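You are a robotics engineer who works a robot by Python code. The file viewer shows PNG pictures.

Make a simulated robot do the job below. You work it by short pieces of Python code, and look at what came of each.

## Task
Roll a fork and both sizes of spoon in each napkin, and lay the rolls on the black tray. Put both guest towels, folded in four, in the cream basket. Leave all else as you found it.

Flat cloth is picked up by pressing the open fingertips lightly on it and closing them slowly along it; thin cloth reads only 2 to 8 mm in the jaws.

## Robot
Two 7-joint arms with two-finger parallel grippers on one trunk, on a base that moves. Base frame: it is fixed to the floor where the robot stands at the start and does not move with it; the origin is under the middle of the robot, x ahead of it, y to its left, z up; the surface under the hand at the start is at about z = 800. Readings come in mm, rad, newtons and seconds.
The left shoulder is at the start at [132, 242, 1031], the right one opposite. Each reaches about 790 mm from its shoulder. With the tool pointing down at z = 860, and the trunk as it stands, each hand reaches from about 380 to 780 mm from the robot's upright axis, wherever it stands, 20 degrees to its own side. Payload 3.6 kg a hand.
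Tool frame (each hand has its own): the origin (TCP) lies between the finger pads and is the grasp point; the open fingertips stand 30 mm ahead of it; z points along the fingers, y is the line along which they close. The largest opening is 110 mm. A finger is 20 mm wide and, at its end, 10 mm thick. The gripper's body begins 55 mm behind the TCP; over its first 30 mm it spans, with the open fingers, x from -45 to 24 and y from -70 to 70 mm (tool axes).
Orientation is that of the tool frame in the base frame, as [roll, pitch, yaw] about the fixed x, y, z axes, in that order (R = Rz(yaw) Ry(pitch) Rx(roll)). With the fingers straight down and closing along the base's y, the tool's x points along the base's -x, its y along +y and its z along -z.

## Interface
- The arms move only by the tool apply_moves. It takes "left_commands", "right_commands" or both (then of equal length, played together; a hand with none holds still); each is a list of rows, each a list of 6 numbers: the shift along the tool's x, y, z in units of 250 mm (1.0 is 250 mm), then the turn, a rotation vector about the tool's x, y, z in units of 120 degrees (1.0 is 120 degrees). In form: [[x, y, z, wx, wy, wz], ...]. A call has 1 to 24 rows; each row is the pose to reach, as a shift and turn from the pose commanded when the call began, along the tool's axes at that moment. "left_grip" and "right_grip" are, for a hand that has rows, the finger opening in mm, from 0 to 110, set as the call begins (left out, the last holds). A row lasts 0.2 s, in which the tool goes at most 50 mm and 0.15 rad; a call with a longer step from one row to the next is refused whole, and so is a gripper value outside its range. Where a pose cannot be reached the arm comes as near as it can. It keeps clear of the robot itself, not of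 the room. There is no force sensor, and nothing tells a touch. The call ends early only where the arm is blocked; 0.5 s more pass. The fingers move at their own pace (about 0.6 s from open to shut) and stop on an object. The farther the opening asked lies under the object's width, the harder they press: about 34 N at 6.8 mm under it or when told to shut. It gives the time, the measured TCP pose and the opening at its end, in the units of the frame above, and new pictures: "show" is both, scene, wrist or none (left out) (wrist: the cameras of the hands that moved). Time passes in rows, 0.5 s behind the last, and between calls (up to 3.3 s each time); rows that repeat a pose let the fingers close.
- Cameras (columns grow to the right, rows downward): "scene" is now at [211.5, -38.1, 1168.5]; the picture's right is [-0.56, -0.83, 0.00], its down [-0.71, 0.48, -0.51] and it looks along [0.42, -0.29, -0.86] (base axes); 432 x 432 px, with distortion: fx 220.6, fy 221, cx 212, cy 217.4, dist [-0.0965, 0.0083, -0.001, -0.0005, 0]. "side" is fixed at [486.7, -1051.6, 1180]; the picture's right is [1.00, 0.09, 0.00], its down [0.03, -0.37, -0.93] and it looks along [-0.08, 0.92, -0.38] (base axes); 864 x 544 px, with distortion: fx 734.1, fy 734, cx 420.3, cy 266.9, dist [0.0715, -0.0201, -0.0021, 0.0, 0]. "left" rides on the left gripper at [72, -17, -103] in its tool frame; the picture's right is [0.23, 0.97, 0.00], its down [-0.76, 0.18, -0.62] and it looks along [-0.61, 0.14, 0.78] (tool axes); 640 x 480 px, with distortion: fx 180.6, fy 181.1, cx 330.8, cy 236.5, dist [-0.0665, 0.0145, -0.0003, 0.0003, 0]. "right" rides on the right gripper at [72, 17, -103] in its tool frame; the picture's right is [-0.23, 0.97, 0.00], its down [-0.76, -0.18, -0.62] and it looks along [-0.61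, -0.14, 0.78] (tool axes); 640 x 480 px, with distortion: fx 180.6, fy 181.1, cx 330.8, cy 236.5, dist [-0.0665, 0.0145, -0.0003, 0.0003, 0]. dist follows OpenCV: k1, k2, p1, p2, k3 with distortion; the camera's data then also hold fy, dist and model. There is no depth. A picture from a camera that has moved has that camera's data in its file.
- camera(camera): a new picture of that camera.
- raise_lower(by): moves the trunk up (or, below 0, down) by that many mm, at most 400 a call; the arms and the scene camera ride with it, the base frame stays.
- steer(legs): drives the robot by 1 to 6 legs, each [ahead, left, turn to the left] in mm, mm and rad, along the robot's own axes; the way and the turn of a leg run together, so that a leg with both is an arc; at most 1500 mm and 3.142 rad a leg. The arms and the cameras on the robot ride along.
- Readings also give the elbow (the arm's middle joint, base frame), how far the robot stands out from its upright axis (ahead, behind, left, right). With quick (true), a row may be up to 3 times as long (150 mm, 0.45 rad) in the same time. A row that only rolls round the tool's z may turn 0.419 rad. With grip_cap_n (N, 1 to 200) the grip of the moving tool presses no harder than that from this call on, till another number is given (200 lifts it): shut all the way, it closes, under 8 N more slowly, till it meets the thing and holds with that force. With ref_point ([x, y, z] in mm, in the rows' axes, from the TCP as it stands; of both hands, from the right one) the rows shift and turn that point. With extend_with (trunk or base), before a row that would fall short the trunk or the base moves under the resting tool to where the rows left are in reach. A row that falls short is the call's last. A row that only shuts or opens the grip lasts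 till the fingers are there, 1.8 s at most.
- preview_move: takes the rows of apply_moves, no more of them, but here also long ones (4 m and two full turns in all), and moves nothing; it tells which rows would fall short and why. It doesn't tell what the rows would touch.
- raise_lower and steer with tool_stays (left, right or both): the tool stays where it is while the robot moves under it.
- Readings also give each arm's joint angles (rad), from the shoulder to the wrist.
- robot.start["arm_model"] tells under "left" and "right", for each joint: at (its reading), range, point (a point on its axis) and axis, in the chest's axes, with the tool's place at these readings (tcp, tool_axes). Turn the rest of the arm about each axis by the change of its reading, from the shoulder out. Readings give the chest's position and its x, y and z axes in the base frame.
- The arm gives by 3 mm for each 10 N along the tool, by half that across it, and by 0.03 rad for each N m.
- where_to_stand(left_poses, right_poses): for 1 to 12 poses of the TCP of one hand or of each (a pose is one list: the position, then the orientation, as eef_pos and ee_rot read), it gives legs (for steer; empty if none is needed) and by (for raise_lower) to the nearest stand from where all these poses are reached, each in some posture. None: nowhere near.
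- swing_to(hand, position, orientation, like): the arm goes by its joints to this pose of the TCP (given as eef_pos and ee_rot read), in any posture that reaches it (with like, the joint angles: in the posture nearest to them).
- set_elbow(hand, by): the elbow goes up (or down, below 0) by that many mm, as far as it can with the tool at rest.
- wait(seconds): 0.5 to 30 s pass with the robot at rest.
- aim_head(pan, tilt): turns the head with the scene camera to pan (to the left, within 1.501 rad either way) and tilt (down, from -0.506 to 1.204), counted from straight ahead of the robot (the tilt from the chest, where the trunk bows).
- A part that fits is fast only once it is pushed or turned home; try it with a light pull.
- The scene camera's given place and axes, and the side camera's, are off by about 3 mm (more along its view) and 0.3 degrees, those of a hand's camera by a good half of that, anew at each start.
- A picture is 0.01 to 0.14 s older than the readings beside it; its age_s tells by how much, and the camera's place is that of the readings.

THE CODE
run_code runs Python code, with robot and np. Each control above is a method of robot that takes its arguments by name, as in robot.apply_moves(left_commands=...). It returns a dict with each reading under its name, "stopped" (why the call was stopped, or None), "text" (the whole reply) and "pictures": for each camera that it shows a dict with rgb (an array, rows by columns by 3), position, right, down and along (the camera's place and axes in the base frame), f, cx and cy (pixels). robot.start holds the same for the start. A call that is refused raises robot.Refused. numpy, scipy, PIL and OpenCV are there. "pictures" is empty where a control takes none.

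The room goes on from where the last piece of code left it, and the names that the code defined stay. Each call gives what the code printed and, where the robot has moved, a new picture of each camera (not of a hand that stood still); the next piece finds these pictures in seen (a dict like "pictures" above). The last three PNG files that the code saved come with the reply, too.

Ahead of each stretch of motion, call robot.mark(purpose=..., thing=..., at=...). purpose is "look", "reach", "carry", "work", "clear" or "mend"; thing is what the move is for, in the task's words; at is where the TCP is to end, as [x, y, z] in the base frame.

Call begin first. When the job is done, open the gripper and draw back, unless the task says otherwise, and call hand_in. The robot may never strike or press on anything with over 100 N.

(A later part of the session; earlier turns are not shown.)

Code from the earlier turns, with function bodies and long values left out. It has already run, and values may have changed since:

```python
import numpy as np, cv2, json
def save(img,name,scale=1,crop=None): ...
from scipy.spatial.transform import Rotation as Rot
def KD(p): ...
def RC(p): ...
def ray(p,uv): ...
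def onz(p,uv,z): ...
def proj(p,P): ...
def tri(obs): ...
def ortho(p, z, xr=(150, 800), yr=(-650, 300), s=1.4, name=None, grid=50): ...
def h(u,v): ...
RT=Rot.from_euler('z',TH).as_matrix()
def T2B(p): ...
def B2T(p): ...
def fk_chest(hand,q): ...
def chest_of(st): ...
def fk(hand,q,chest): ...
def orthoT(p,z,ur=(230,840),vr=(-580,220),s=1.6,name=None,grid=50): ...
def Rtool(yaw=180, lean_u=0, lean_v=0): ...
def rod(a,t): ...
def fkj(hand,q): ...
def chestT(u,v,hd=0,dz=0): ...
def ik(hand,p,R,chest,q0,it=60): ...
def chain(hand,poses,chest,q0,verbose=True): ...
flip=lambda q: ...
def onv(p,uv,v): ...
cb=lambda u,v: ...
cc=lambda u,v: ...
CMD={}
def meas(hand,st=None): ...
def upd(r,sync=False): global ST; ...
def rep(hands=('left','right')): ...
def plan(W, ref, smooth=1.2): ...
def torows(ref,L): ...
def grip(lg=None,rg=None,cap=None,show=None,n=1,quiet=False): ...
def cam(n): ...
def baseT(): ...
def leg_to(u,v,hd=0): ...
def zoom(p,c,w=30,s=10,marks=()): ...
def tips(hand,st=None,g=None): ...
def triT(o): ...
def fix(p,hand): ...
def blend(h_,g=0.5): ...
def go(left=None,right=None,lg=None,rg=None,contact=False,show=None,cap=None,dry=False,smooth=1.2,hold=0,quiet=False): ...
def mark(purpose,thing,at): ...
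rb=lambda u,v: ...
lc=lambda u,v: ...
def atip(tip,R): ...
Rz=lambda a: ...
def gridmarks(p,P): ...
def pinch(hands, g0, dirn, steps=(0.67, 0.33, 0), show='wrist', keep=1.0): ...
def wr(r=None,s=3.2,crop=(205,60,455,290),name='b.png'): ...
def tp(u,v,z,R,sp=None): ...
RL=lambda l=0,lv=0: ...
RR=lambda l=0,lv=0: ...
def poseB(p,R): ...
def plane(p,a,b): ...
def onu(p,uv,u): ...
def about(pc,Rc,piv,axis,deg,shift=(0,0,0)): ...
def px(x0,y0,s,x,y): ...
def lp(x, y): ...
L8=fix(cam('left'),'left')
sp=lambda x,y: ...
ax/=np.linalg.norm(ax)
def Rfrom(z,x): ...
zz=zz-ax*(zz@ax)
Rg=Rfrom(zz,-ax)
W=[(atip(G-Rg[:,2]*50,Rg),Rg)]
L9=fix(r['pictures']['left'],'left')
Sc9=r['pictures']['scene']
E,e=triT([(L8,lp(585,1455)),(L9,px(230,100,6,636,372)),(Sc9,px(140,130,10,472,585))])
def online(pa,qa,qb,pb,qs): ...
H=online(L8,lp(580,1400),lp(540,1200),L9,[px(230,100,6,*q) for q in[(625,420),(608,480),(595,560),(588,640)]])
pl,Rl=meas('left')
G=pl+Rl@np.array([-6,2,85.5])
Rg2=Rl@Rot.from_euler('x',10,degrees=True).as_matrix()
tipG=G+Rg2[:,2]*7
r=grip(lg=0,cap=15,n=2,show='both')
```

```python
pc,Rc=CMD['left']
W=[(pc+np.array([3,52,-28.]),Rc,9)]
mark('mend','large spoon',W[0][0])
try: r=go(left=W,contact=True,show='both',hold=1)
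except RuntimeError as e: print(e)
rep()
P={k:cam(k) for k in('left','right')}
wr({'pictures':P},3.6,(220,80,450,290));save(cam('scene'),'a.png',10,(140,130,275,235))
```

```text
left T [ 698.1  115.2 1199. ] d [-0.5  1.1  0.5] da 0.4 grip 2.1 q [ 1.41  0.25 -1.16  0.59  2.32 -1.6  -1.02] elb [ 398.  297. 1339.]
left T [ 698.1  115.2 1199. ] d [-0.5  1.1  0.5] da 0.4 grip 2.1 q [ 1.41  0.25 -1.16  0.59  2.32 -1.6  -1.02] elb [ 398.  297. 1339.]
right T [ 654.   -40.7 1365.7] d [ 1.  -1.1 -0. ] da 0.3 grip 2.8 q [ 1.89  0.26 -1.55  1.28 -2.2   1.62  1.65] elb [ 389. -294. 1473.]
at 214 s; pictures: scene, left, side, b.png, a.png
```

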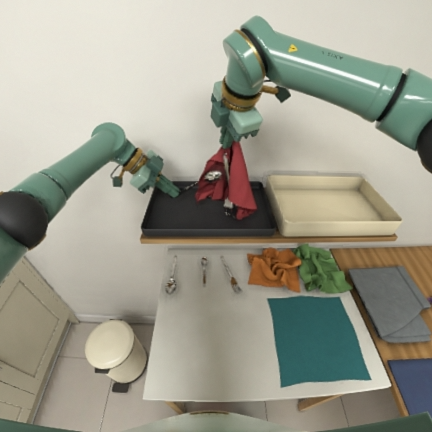

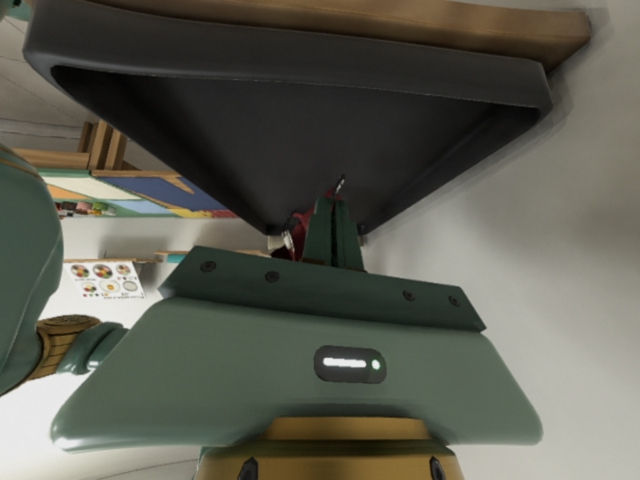

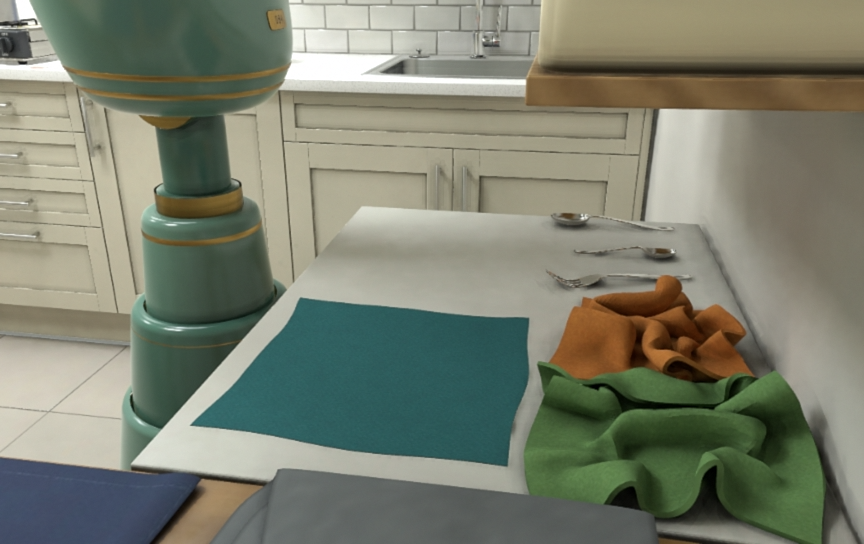

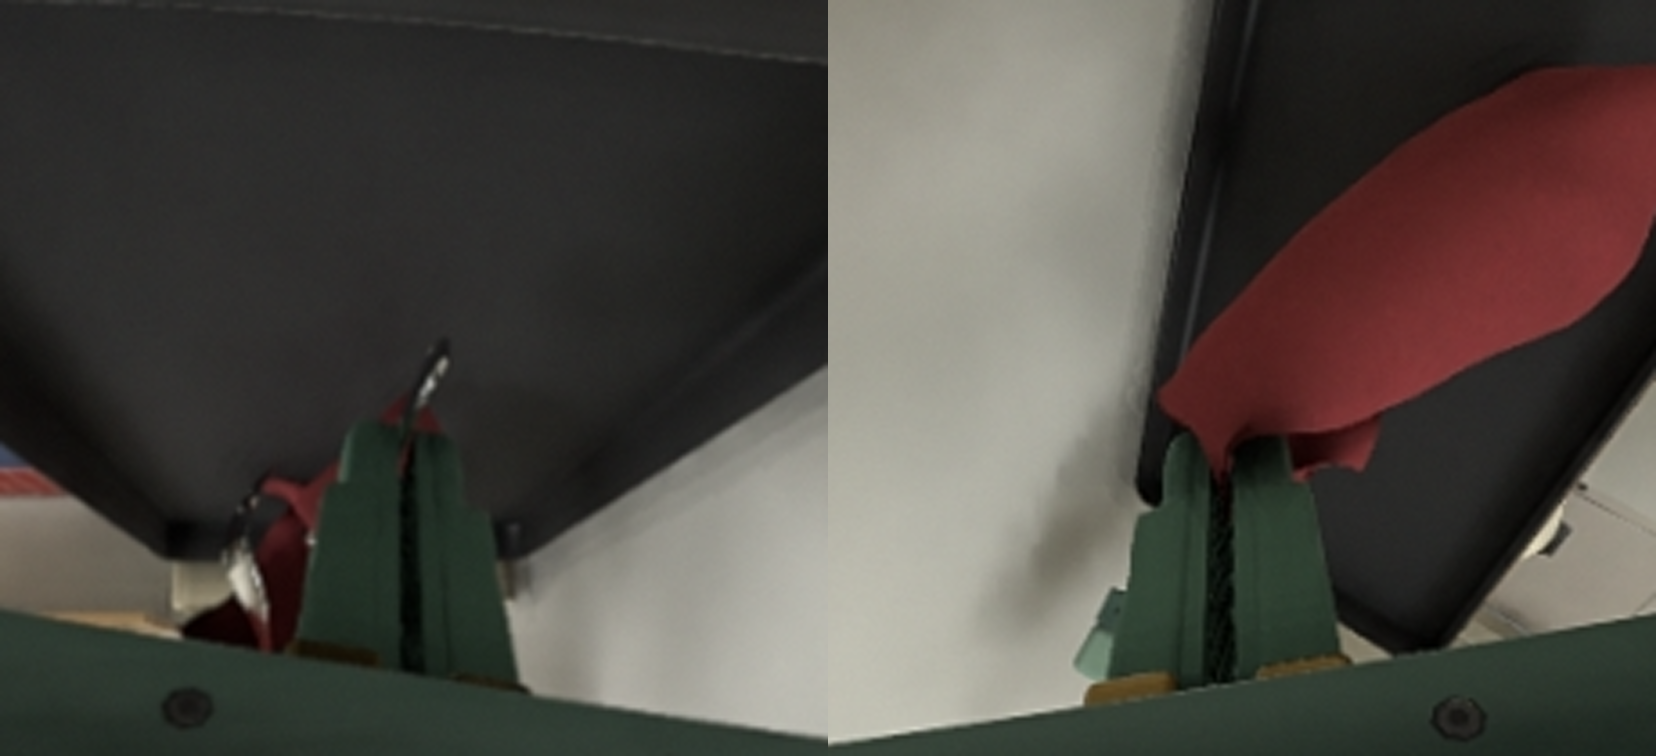

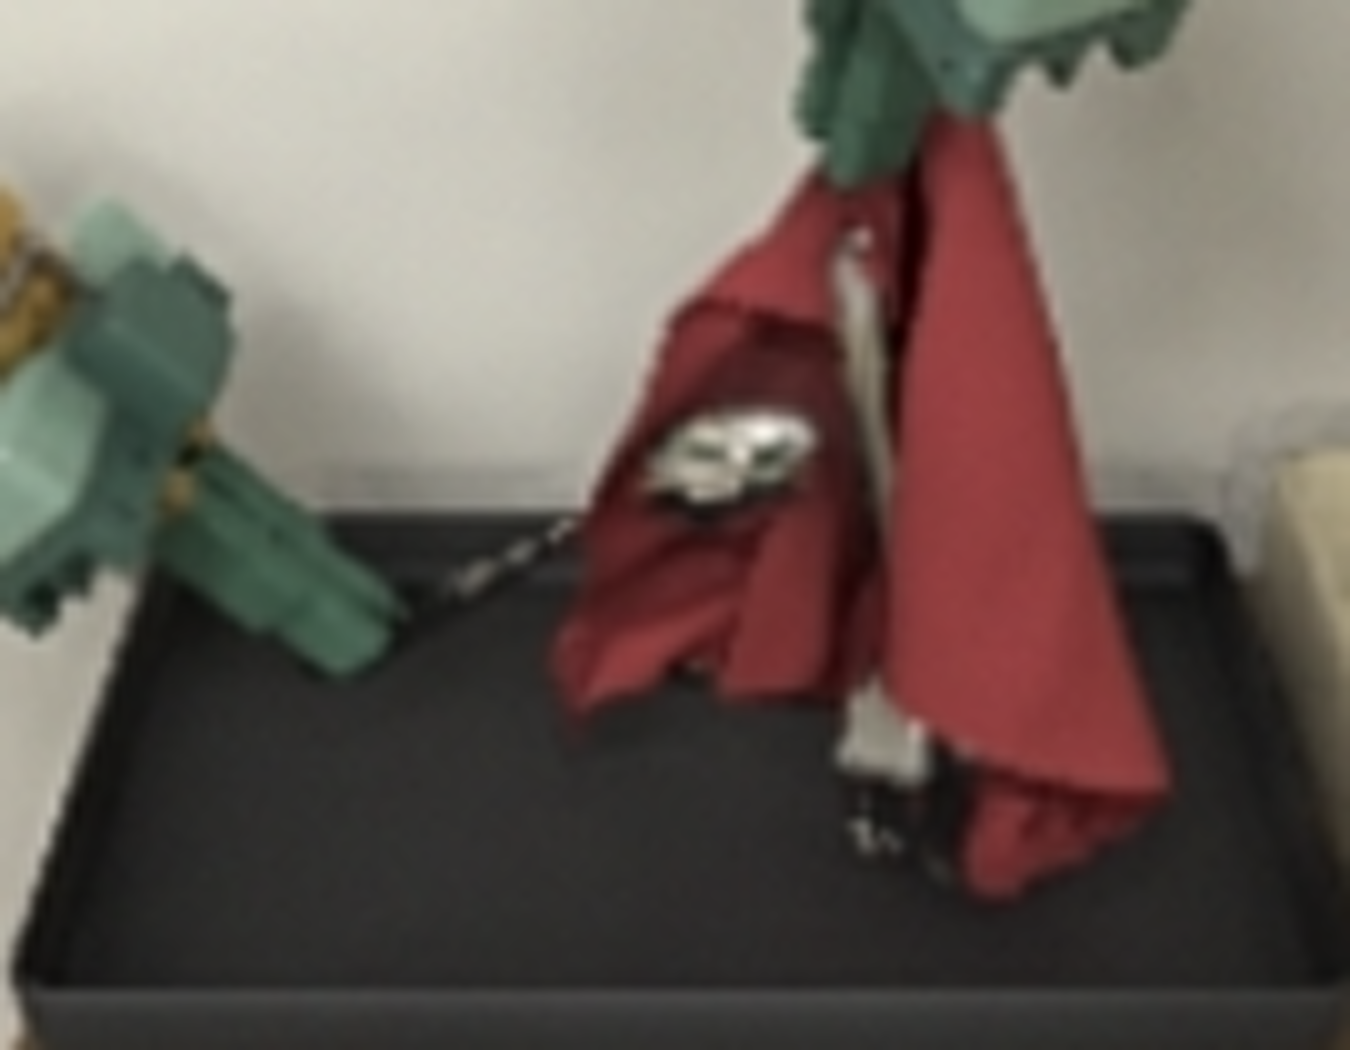

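```python
pc,Rc=CMD['left'];pr,Rr=CMD['right']
try: r=go(left=[(pc+np.array([0,32,-4.]),Rc,5)],right=[(pr+np.array([0,-42,8.]),Rr,6)],contact=True,show='both',hold=1)
except RuntimeError as e: print(e)
P={k:cam(k) for k in('left','right')}
wr({'pictures':P},3.6,(220,80,450,290));save(cam('scene'),'a.png',9,(130,125,285,235))
```

```text
left T [ 698.4  144.8 1194.4] d [-0.3 -1.3 -0.1] da 0.6 grip 2.1 q [ 1.4   0.29 -1.13  0.57  2.33 -1.65 -1.05] elb [ 394.  309. 1336.]
right T [ 653.2  -84.  1373.3] d [ 0.2 -2.4 -0.4] da 0.3 grip 2.8 q [ 1.9   0.38 -1.55  1.35 -2.18  1.63  1.6 ] elb [ 382. -329. 1477.]
at 217 s; pictures: scene, right, left, side, b.png, a.png
```

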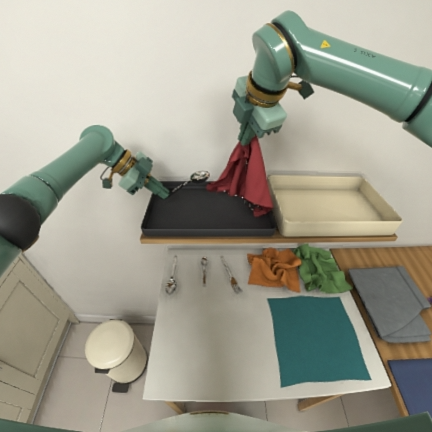

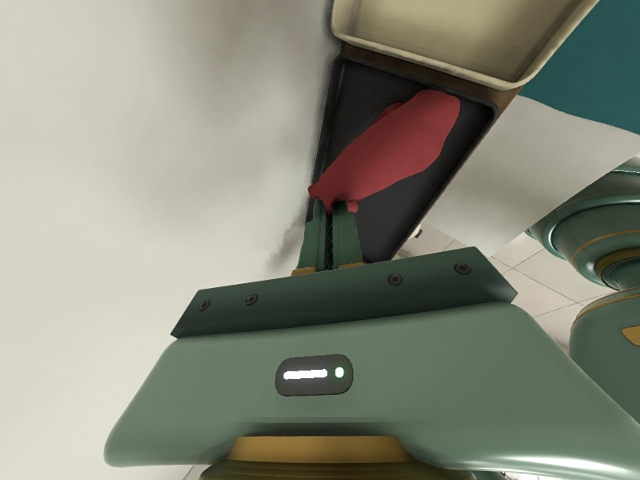

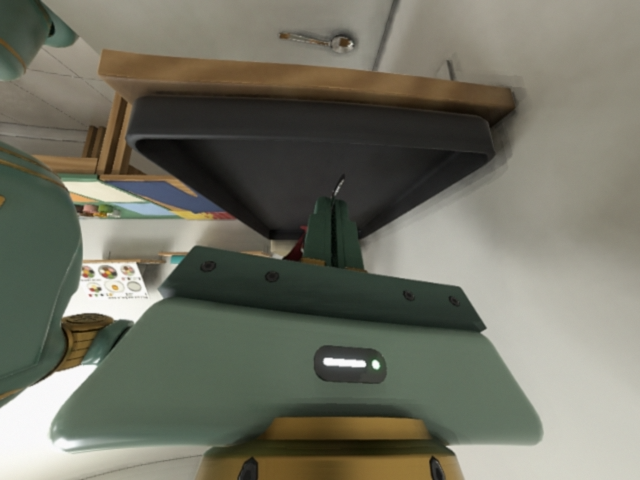

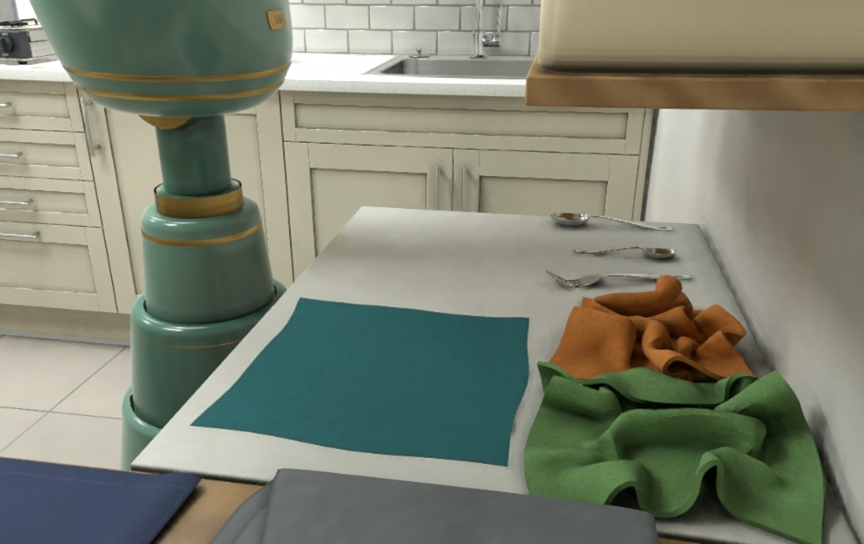

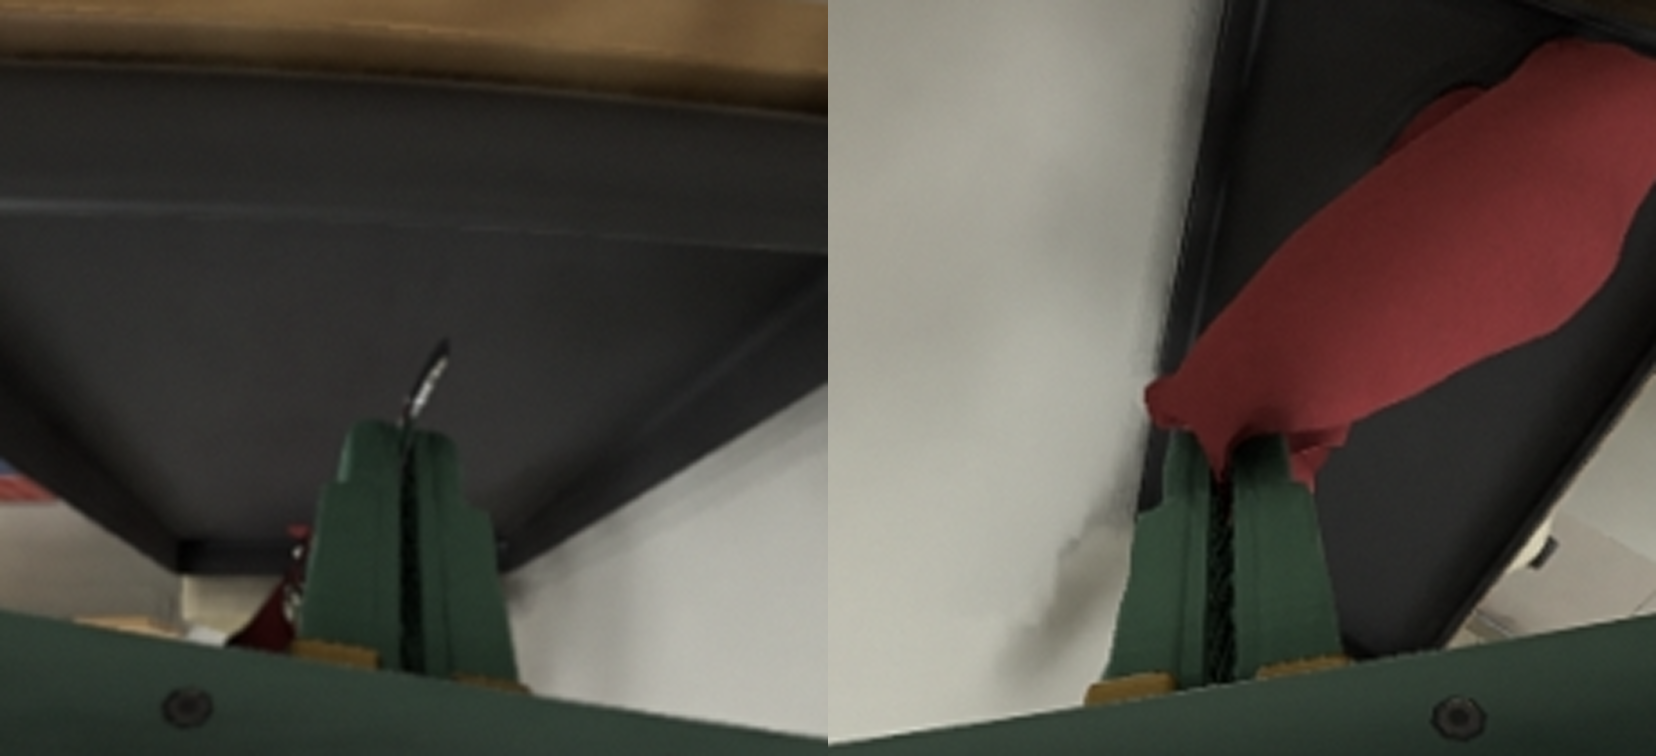

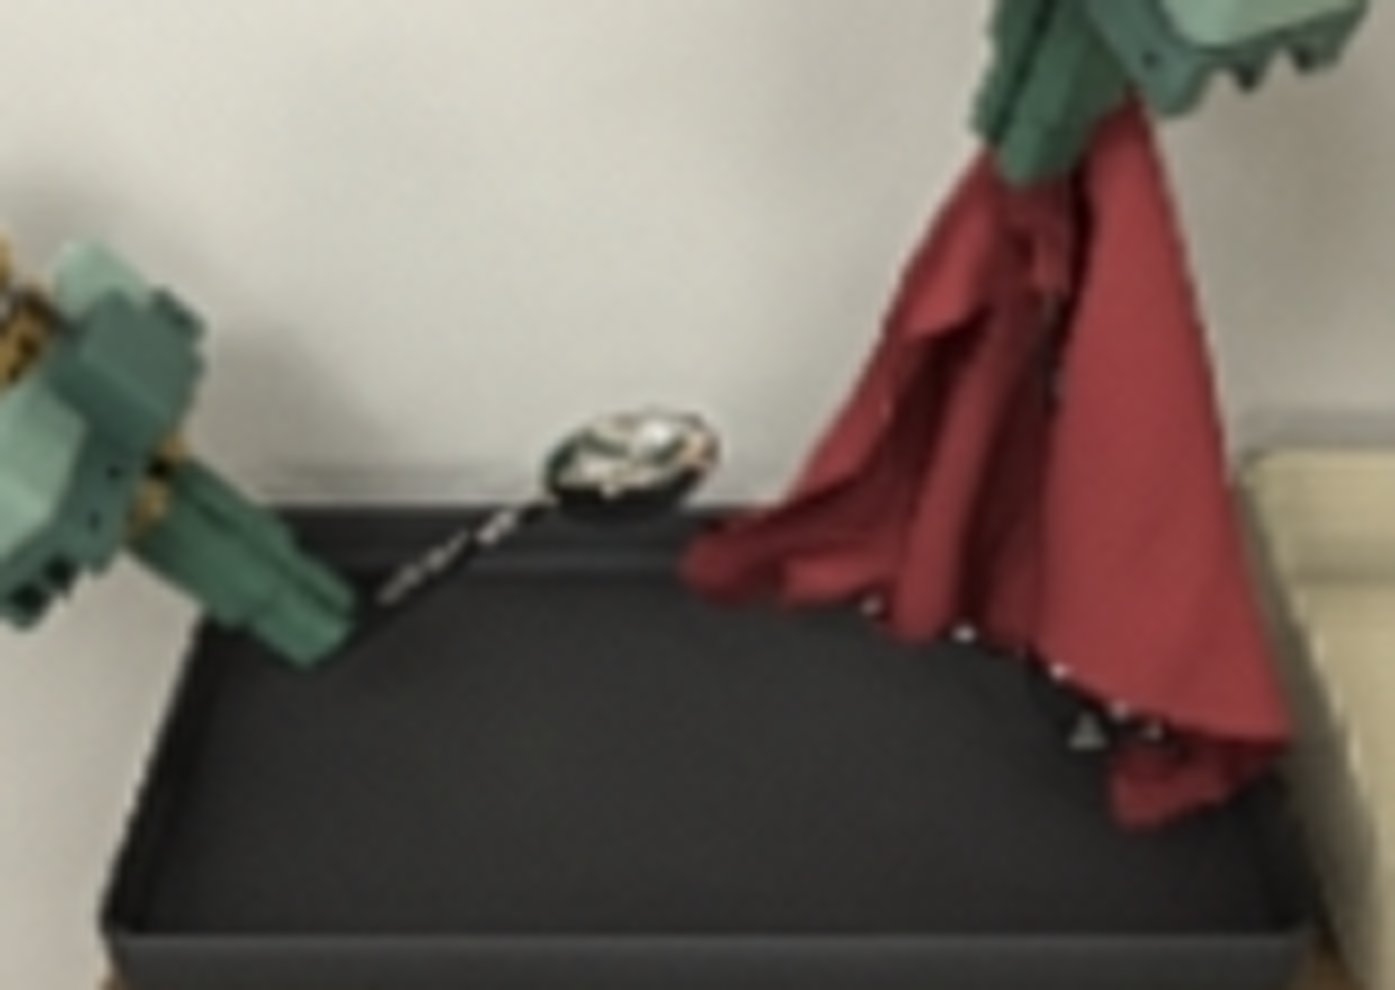

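```python
Sc=cam('scene');pl,Rl=meas('left')
d=ray(Sc,px(130,125,9,635,465))[0];o=np.array(Sc['position']);o=B2T(o);d=RT.T@d
t=(Rl[:,1]@(pl-o))/(Rl[:,1]@d);X=o+t*d;Xt=Rl.T@(X-pl);print(X.round(),Xt.round())
Rp=RL(30,-6);tipP=np.array([630,125,1138.])
print('bowl at',(atip(tipP,Rp)+Rp@Xt).round())
```

```text
[ 680.   32. 1247.] [-121.   -0.   33.]
bowl at [ 631.    4. 1148.]
at 220 s; pictures: none, as the robot has not moved
```

```python
W=[tp(672,128,1180,RL(14,-28)),tp(636,126,1162,RL(28,-9)),tp(630,125,1138,Rp,10)]
mark('mend','large spoon',W[-1][0])
go(left=W)
r=grip(lg=16,n=2,show='both')
save(r['pictures']['left'],'a.png',5,(220,100,450,290));save(r['pictures']['scene'],'b.png',9,(130,125,285,235))
```

```text
left T [ 613.   127.4 1164.5] d [-2.  -0.3  0.7] da 0.3 grip 1.9 q [ 1.5   0.58 -1.63  1.7   1.41 -1.39  0.09] elb [ 367.  393. 1360.]
left T [ 615.   127.9 1163.8] d [-0.   0.2 -0. ] da 0.3 grip 16.2 q [ 1.51  0.58 -1.63  1.7   1.42 -1.39  0.09] elb [ 367.  393. 1360.]
at 223 s; pictures: scene, left, side, a.png, b.png
```

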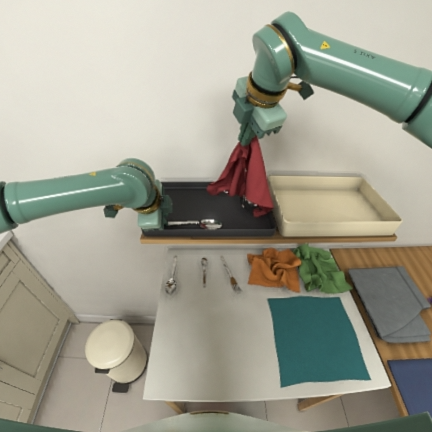

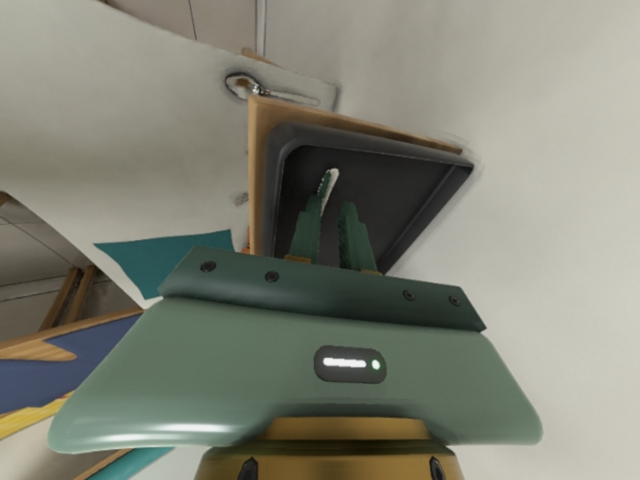

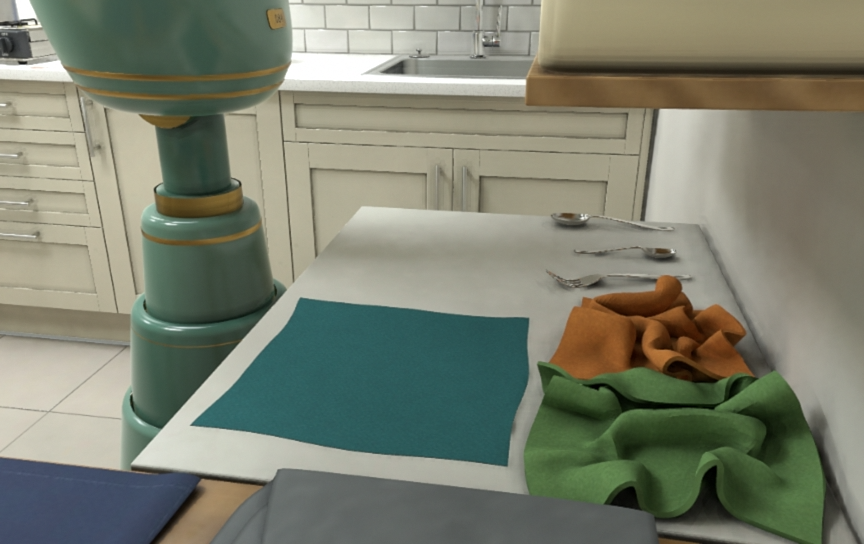

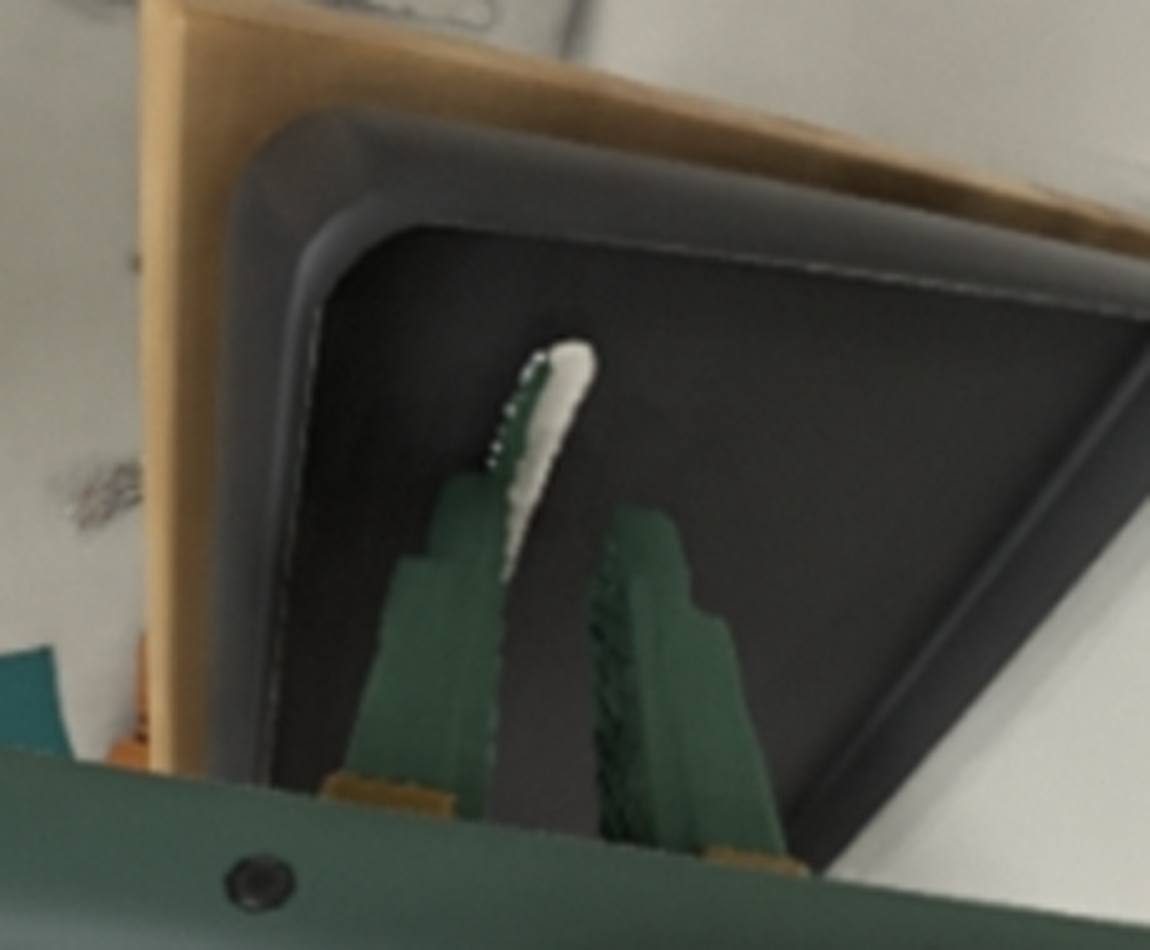

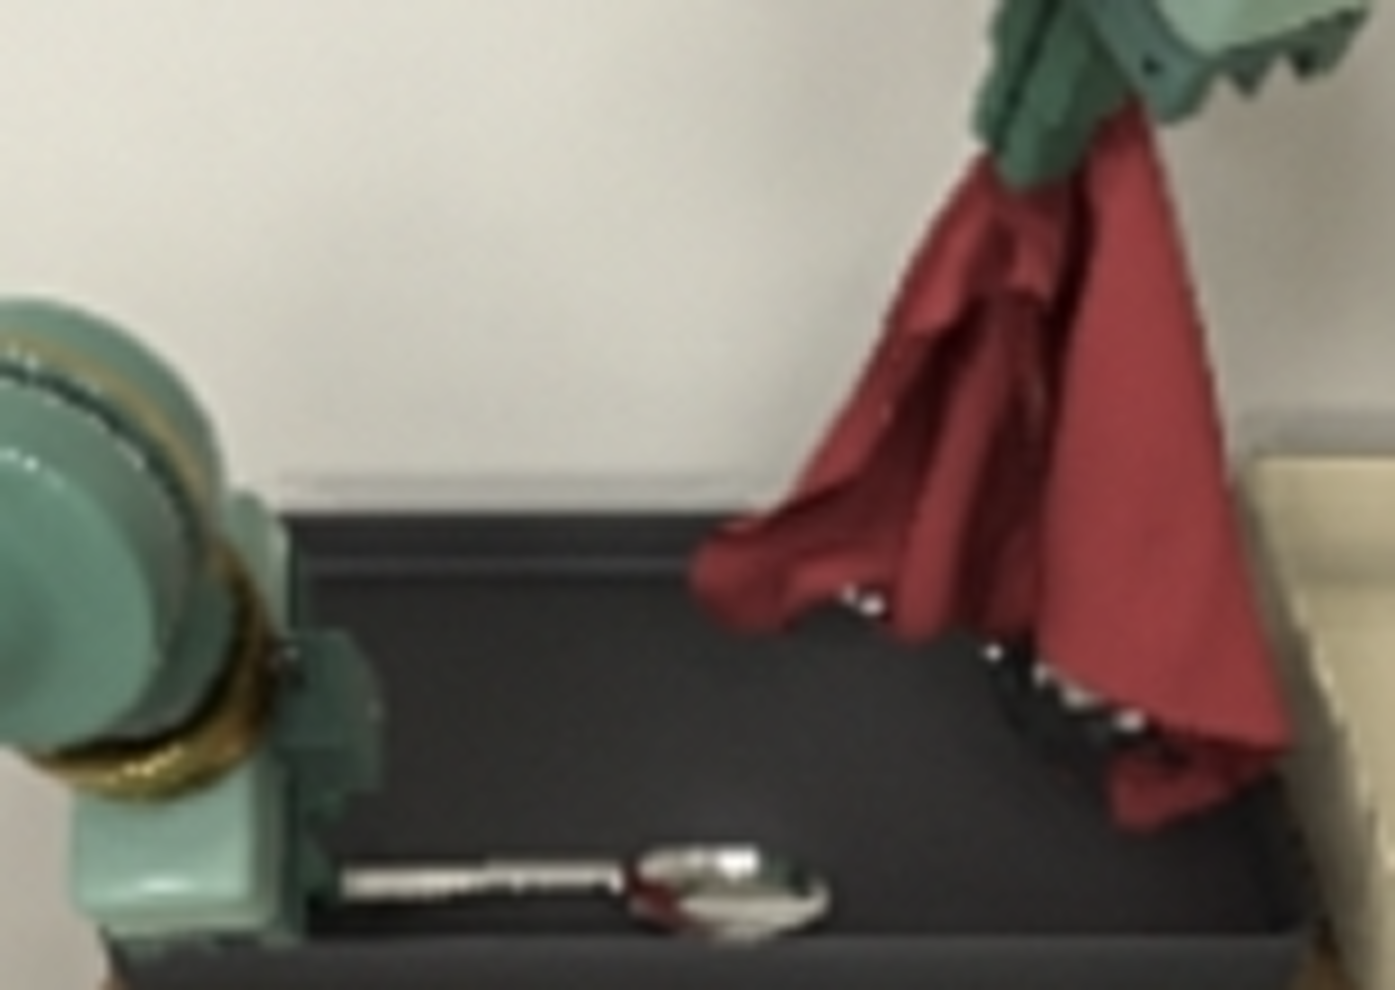

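```python
Rv=Rtool(140,16,-45)
pr,Rr=CMD['right']
WL=[tp(620,126,1160,RL(30,-7)),tp(630,110,1200,Rtool(115,24,-25)),tp(655,75,1210,Rv)]
WR=[(pr,Rr),(pr+[4,15,4],Rr),(pr+[10,35,6],Rr)]
mark('mend','fork',atip((670,-70,1180),Rv))
r=go(left=WL,right=WR,lg=26,show='both')
La=np.mean([cam('left')['rgb'].astype(float) for i in range(3)],0).astype(np.uint8)
L10=fix(cam('left'),'left');Sc10=cam('scene')
save((255*(La/255.)**0.75).astype(np.uint8),'a.png',6,(100,80,350,280));save(Sc10,'b.png',9,(130,125,285,235))
```

```text
left T [ 645.2   95.6 1229.5] d [-1.6  0.2 -0.9] da 0.4 grip 26.5 q [ 1.41  0.6  -1.34  1.37  2.1  -1.09  0.33] elb [ 362.  396. 1338.]
right T [ 662.5  -47.1 1381.9] d [-0.5 -0.5  2.2] da 0.2 grip 2.8 q [ 1.91  0.25 -1.55  1.21 -2.18  1.63  1.58] elb [ 388. -289. 1480.]
at 228 s; pictures: scene, right, left, side, a.png, b.png
```

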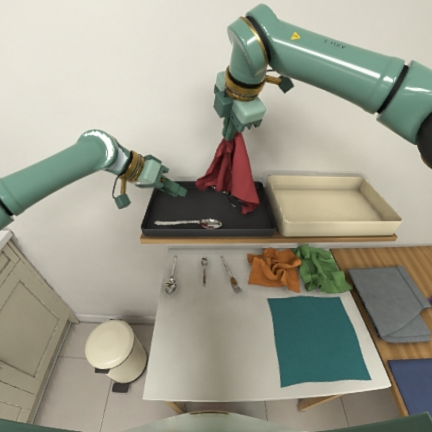

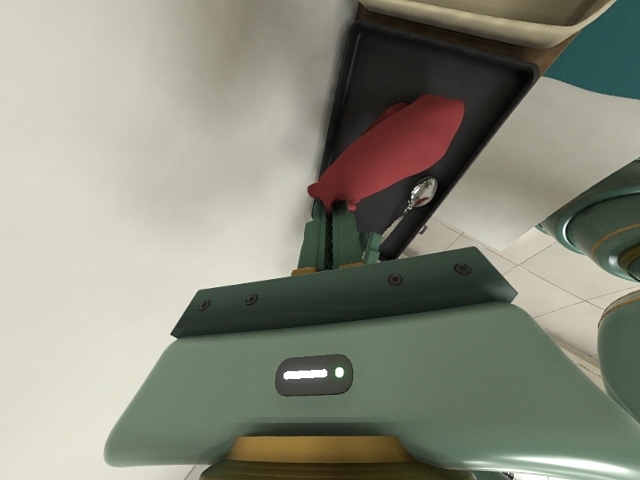

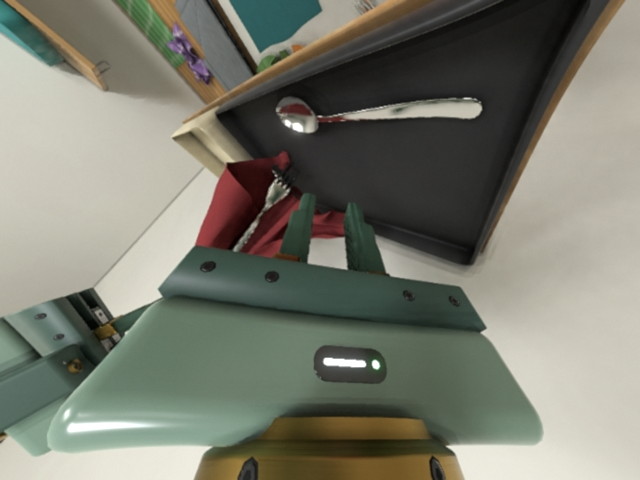

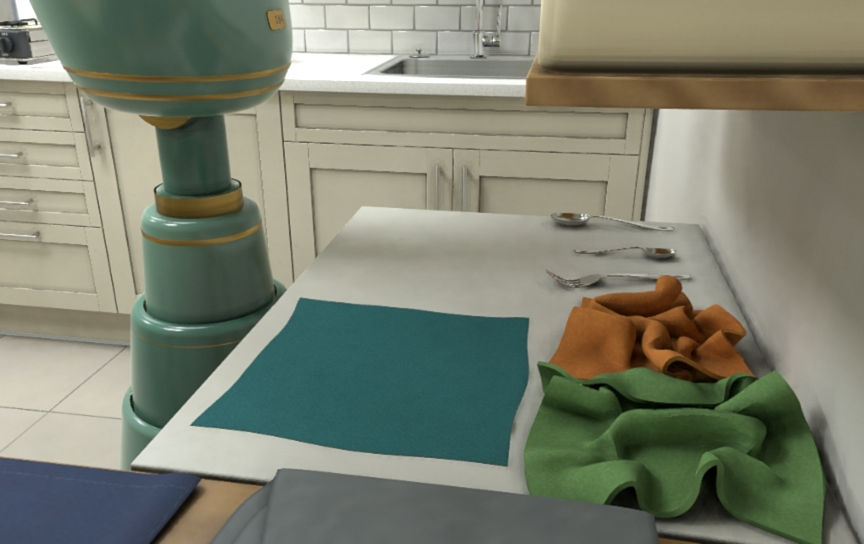

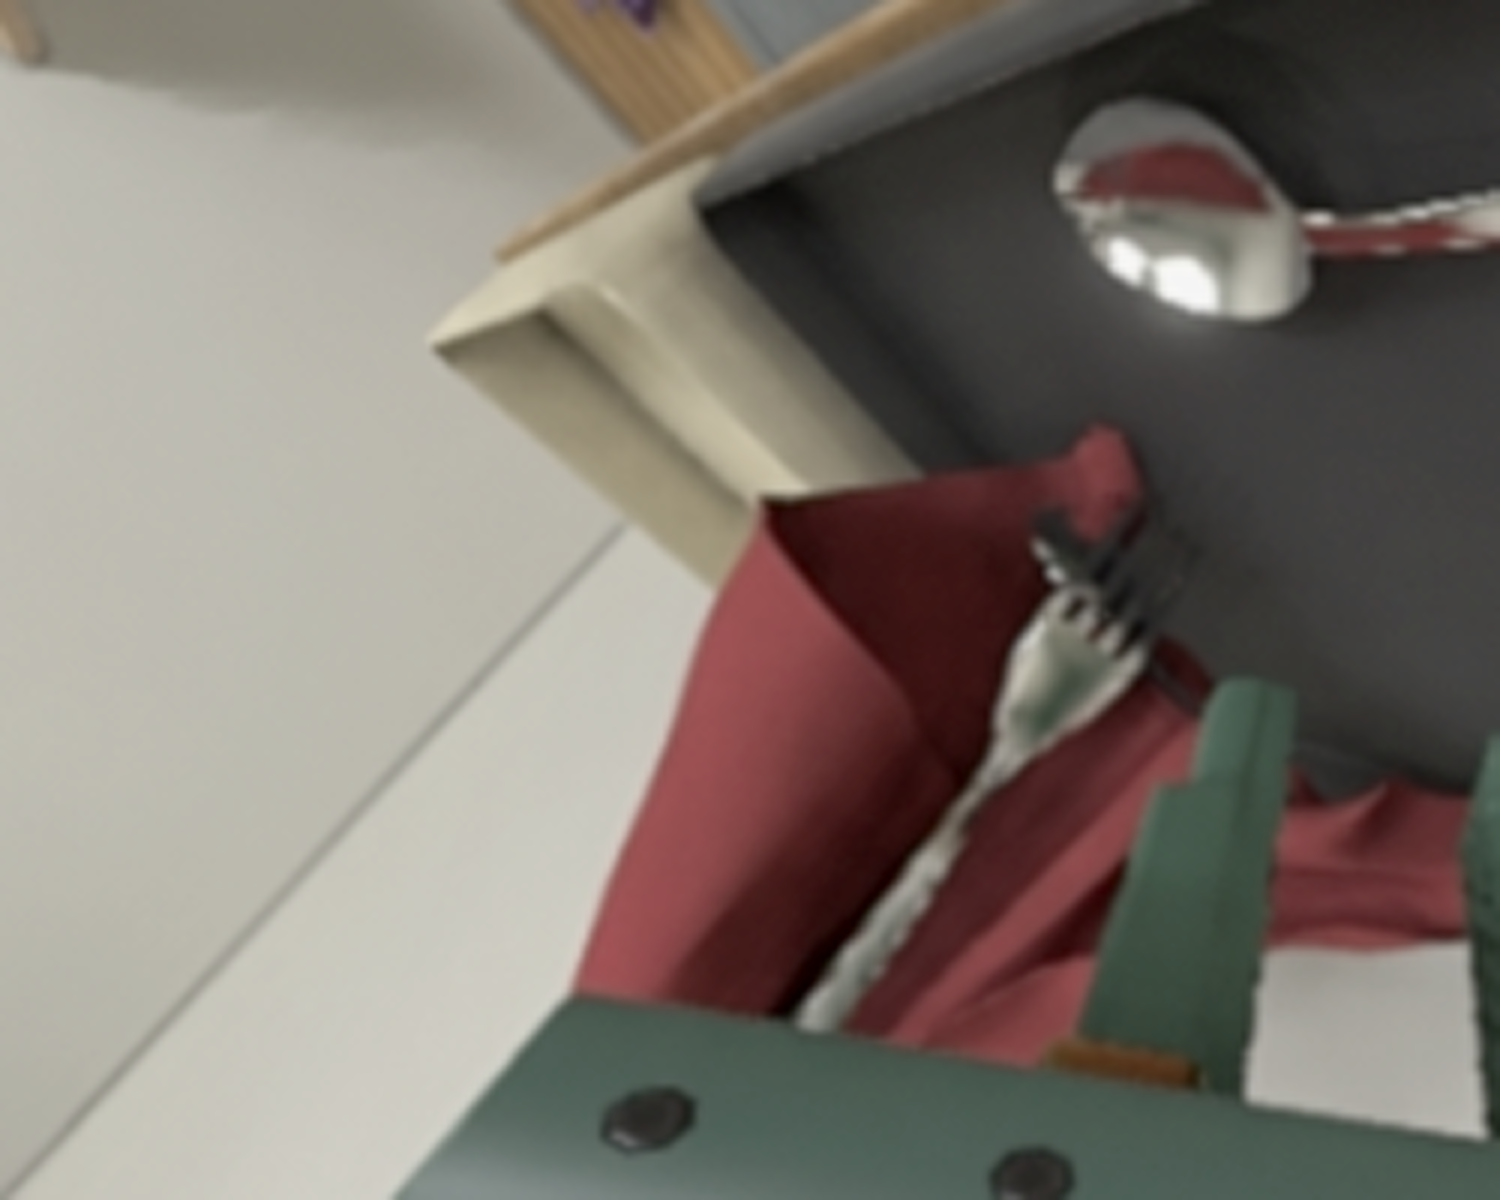

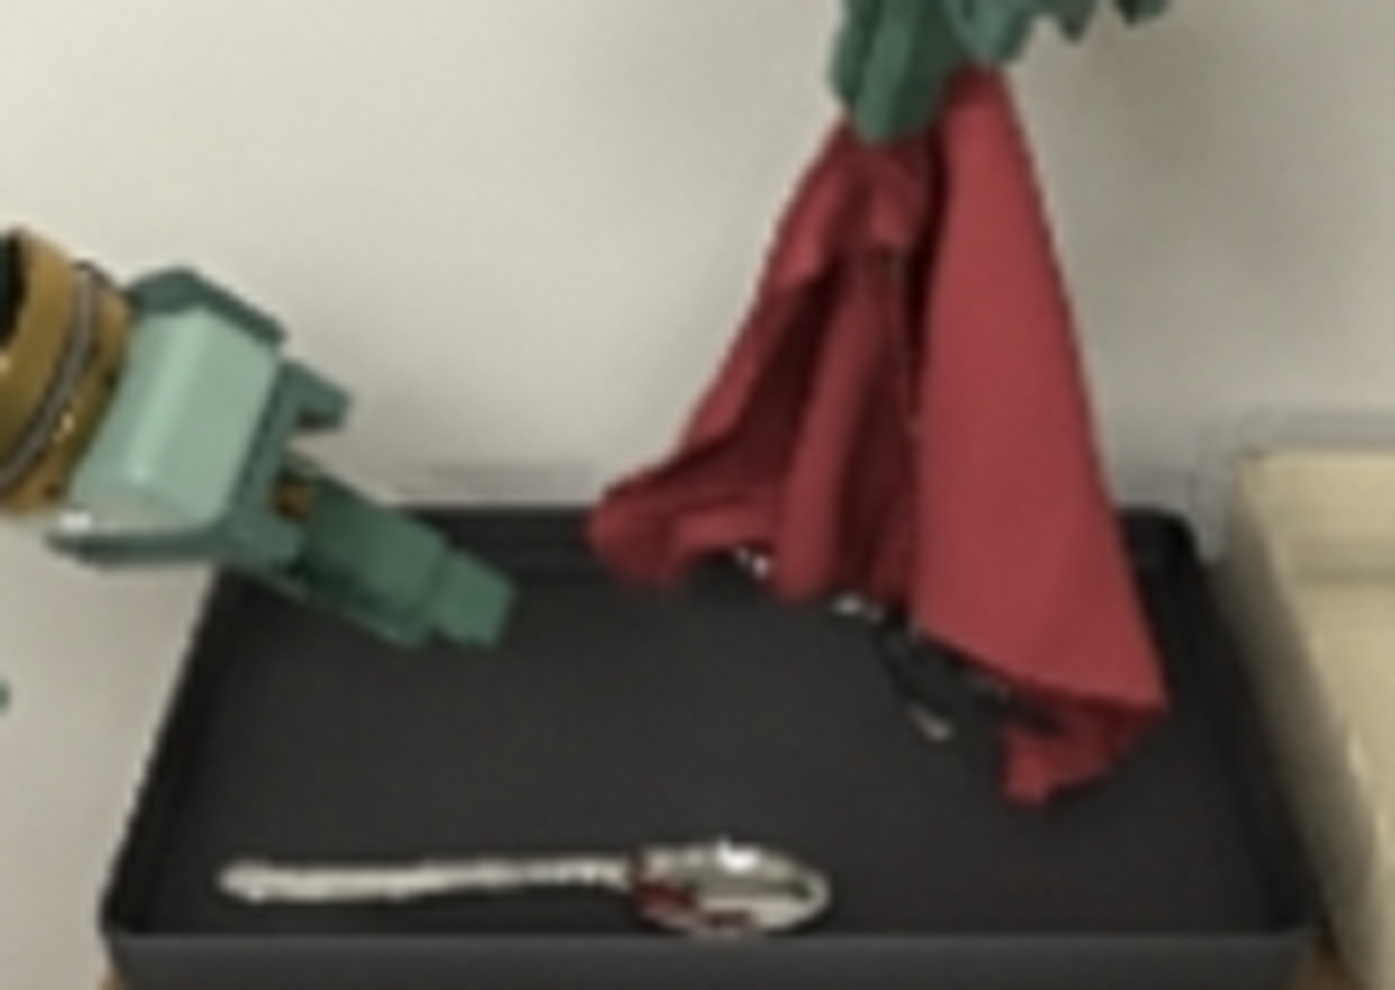

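```python
lq=lambda x,y:px(100,80,6,x,y);sq=lambda x,y:px(130,125,9,x,y)
print('tines',triT([(L10,lq(1170,545)),(Sc10,sq(935,728))]))
print('corner',triT([(L10,lq(763,498)),(Sc10,sq(1167,712))]),'bottom',triT([(L10,lq(1108,428)),(Sc10,sq(1028,803))]))
H=online(Sc10,sq(895,270),sq(915,430),L10,[lq(*q) for q in[(820,1020),(900,900),(960,815),(1000,765),(1060,680),(1110,610)]]);print(H.round())
H=online(Sc10,sq(915,430),sq(890,660),L10,[lq(*q) for q in[(900,900),(960,815),(1000,765),(1060,680),(1110,610)]]);print(H.round())
print('S',triT([(L10,lq(1050,530)),(Sc10,sq(1050,725))]),triT([(L10,lq(1185,700)),(Sc10,sq(850,603))]))
Sa=np.mean([cam('scene')['rgb'].astype(float) for i in range(6)],0)
save((255*(Sa/255.)**0.6).astype(np.uint8),'a.png',16,(190,135,270,220))
save((255*(La/255.)**0.55).astype(np.uint8),'b.png',14,(250,140,330,240))
```

```text
tines (array([ 683. ,  -62.8, 1149. ]), [2.2, 2.2])
corner (array([ 625. , -122.7, 1200.4]), [1.9, 1.9]) bottom (array([ 665.3,  -93.3, 1129.9]), [0.7, 0.7])
[[ 680.  -45. 1291.]
 [ 680.  -49. 1261.]
 [ 681.  -53. 1238.]
 [ 682.  -56. 1223.]
 [ 683.  -60. 1197.]
 [ 683.  -64. 1174.]]
[[ 681.  -50. 1261.]
 [ 679.  -49. 1238.]
 [ 678.  -48. 1224.]
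 [ 676.  -47. 1201.]
 [ 674.  -46. 1181.]]
S (array([ 672.9,  -98.6, 1158. ]), [2.0, 2.0]) (array([ 697.1,  -34.2, 1185.6]), [0.3, 0.3])
at 228 s; pictures: a.png, b.png
```

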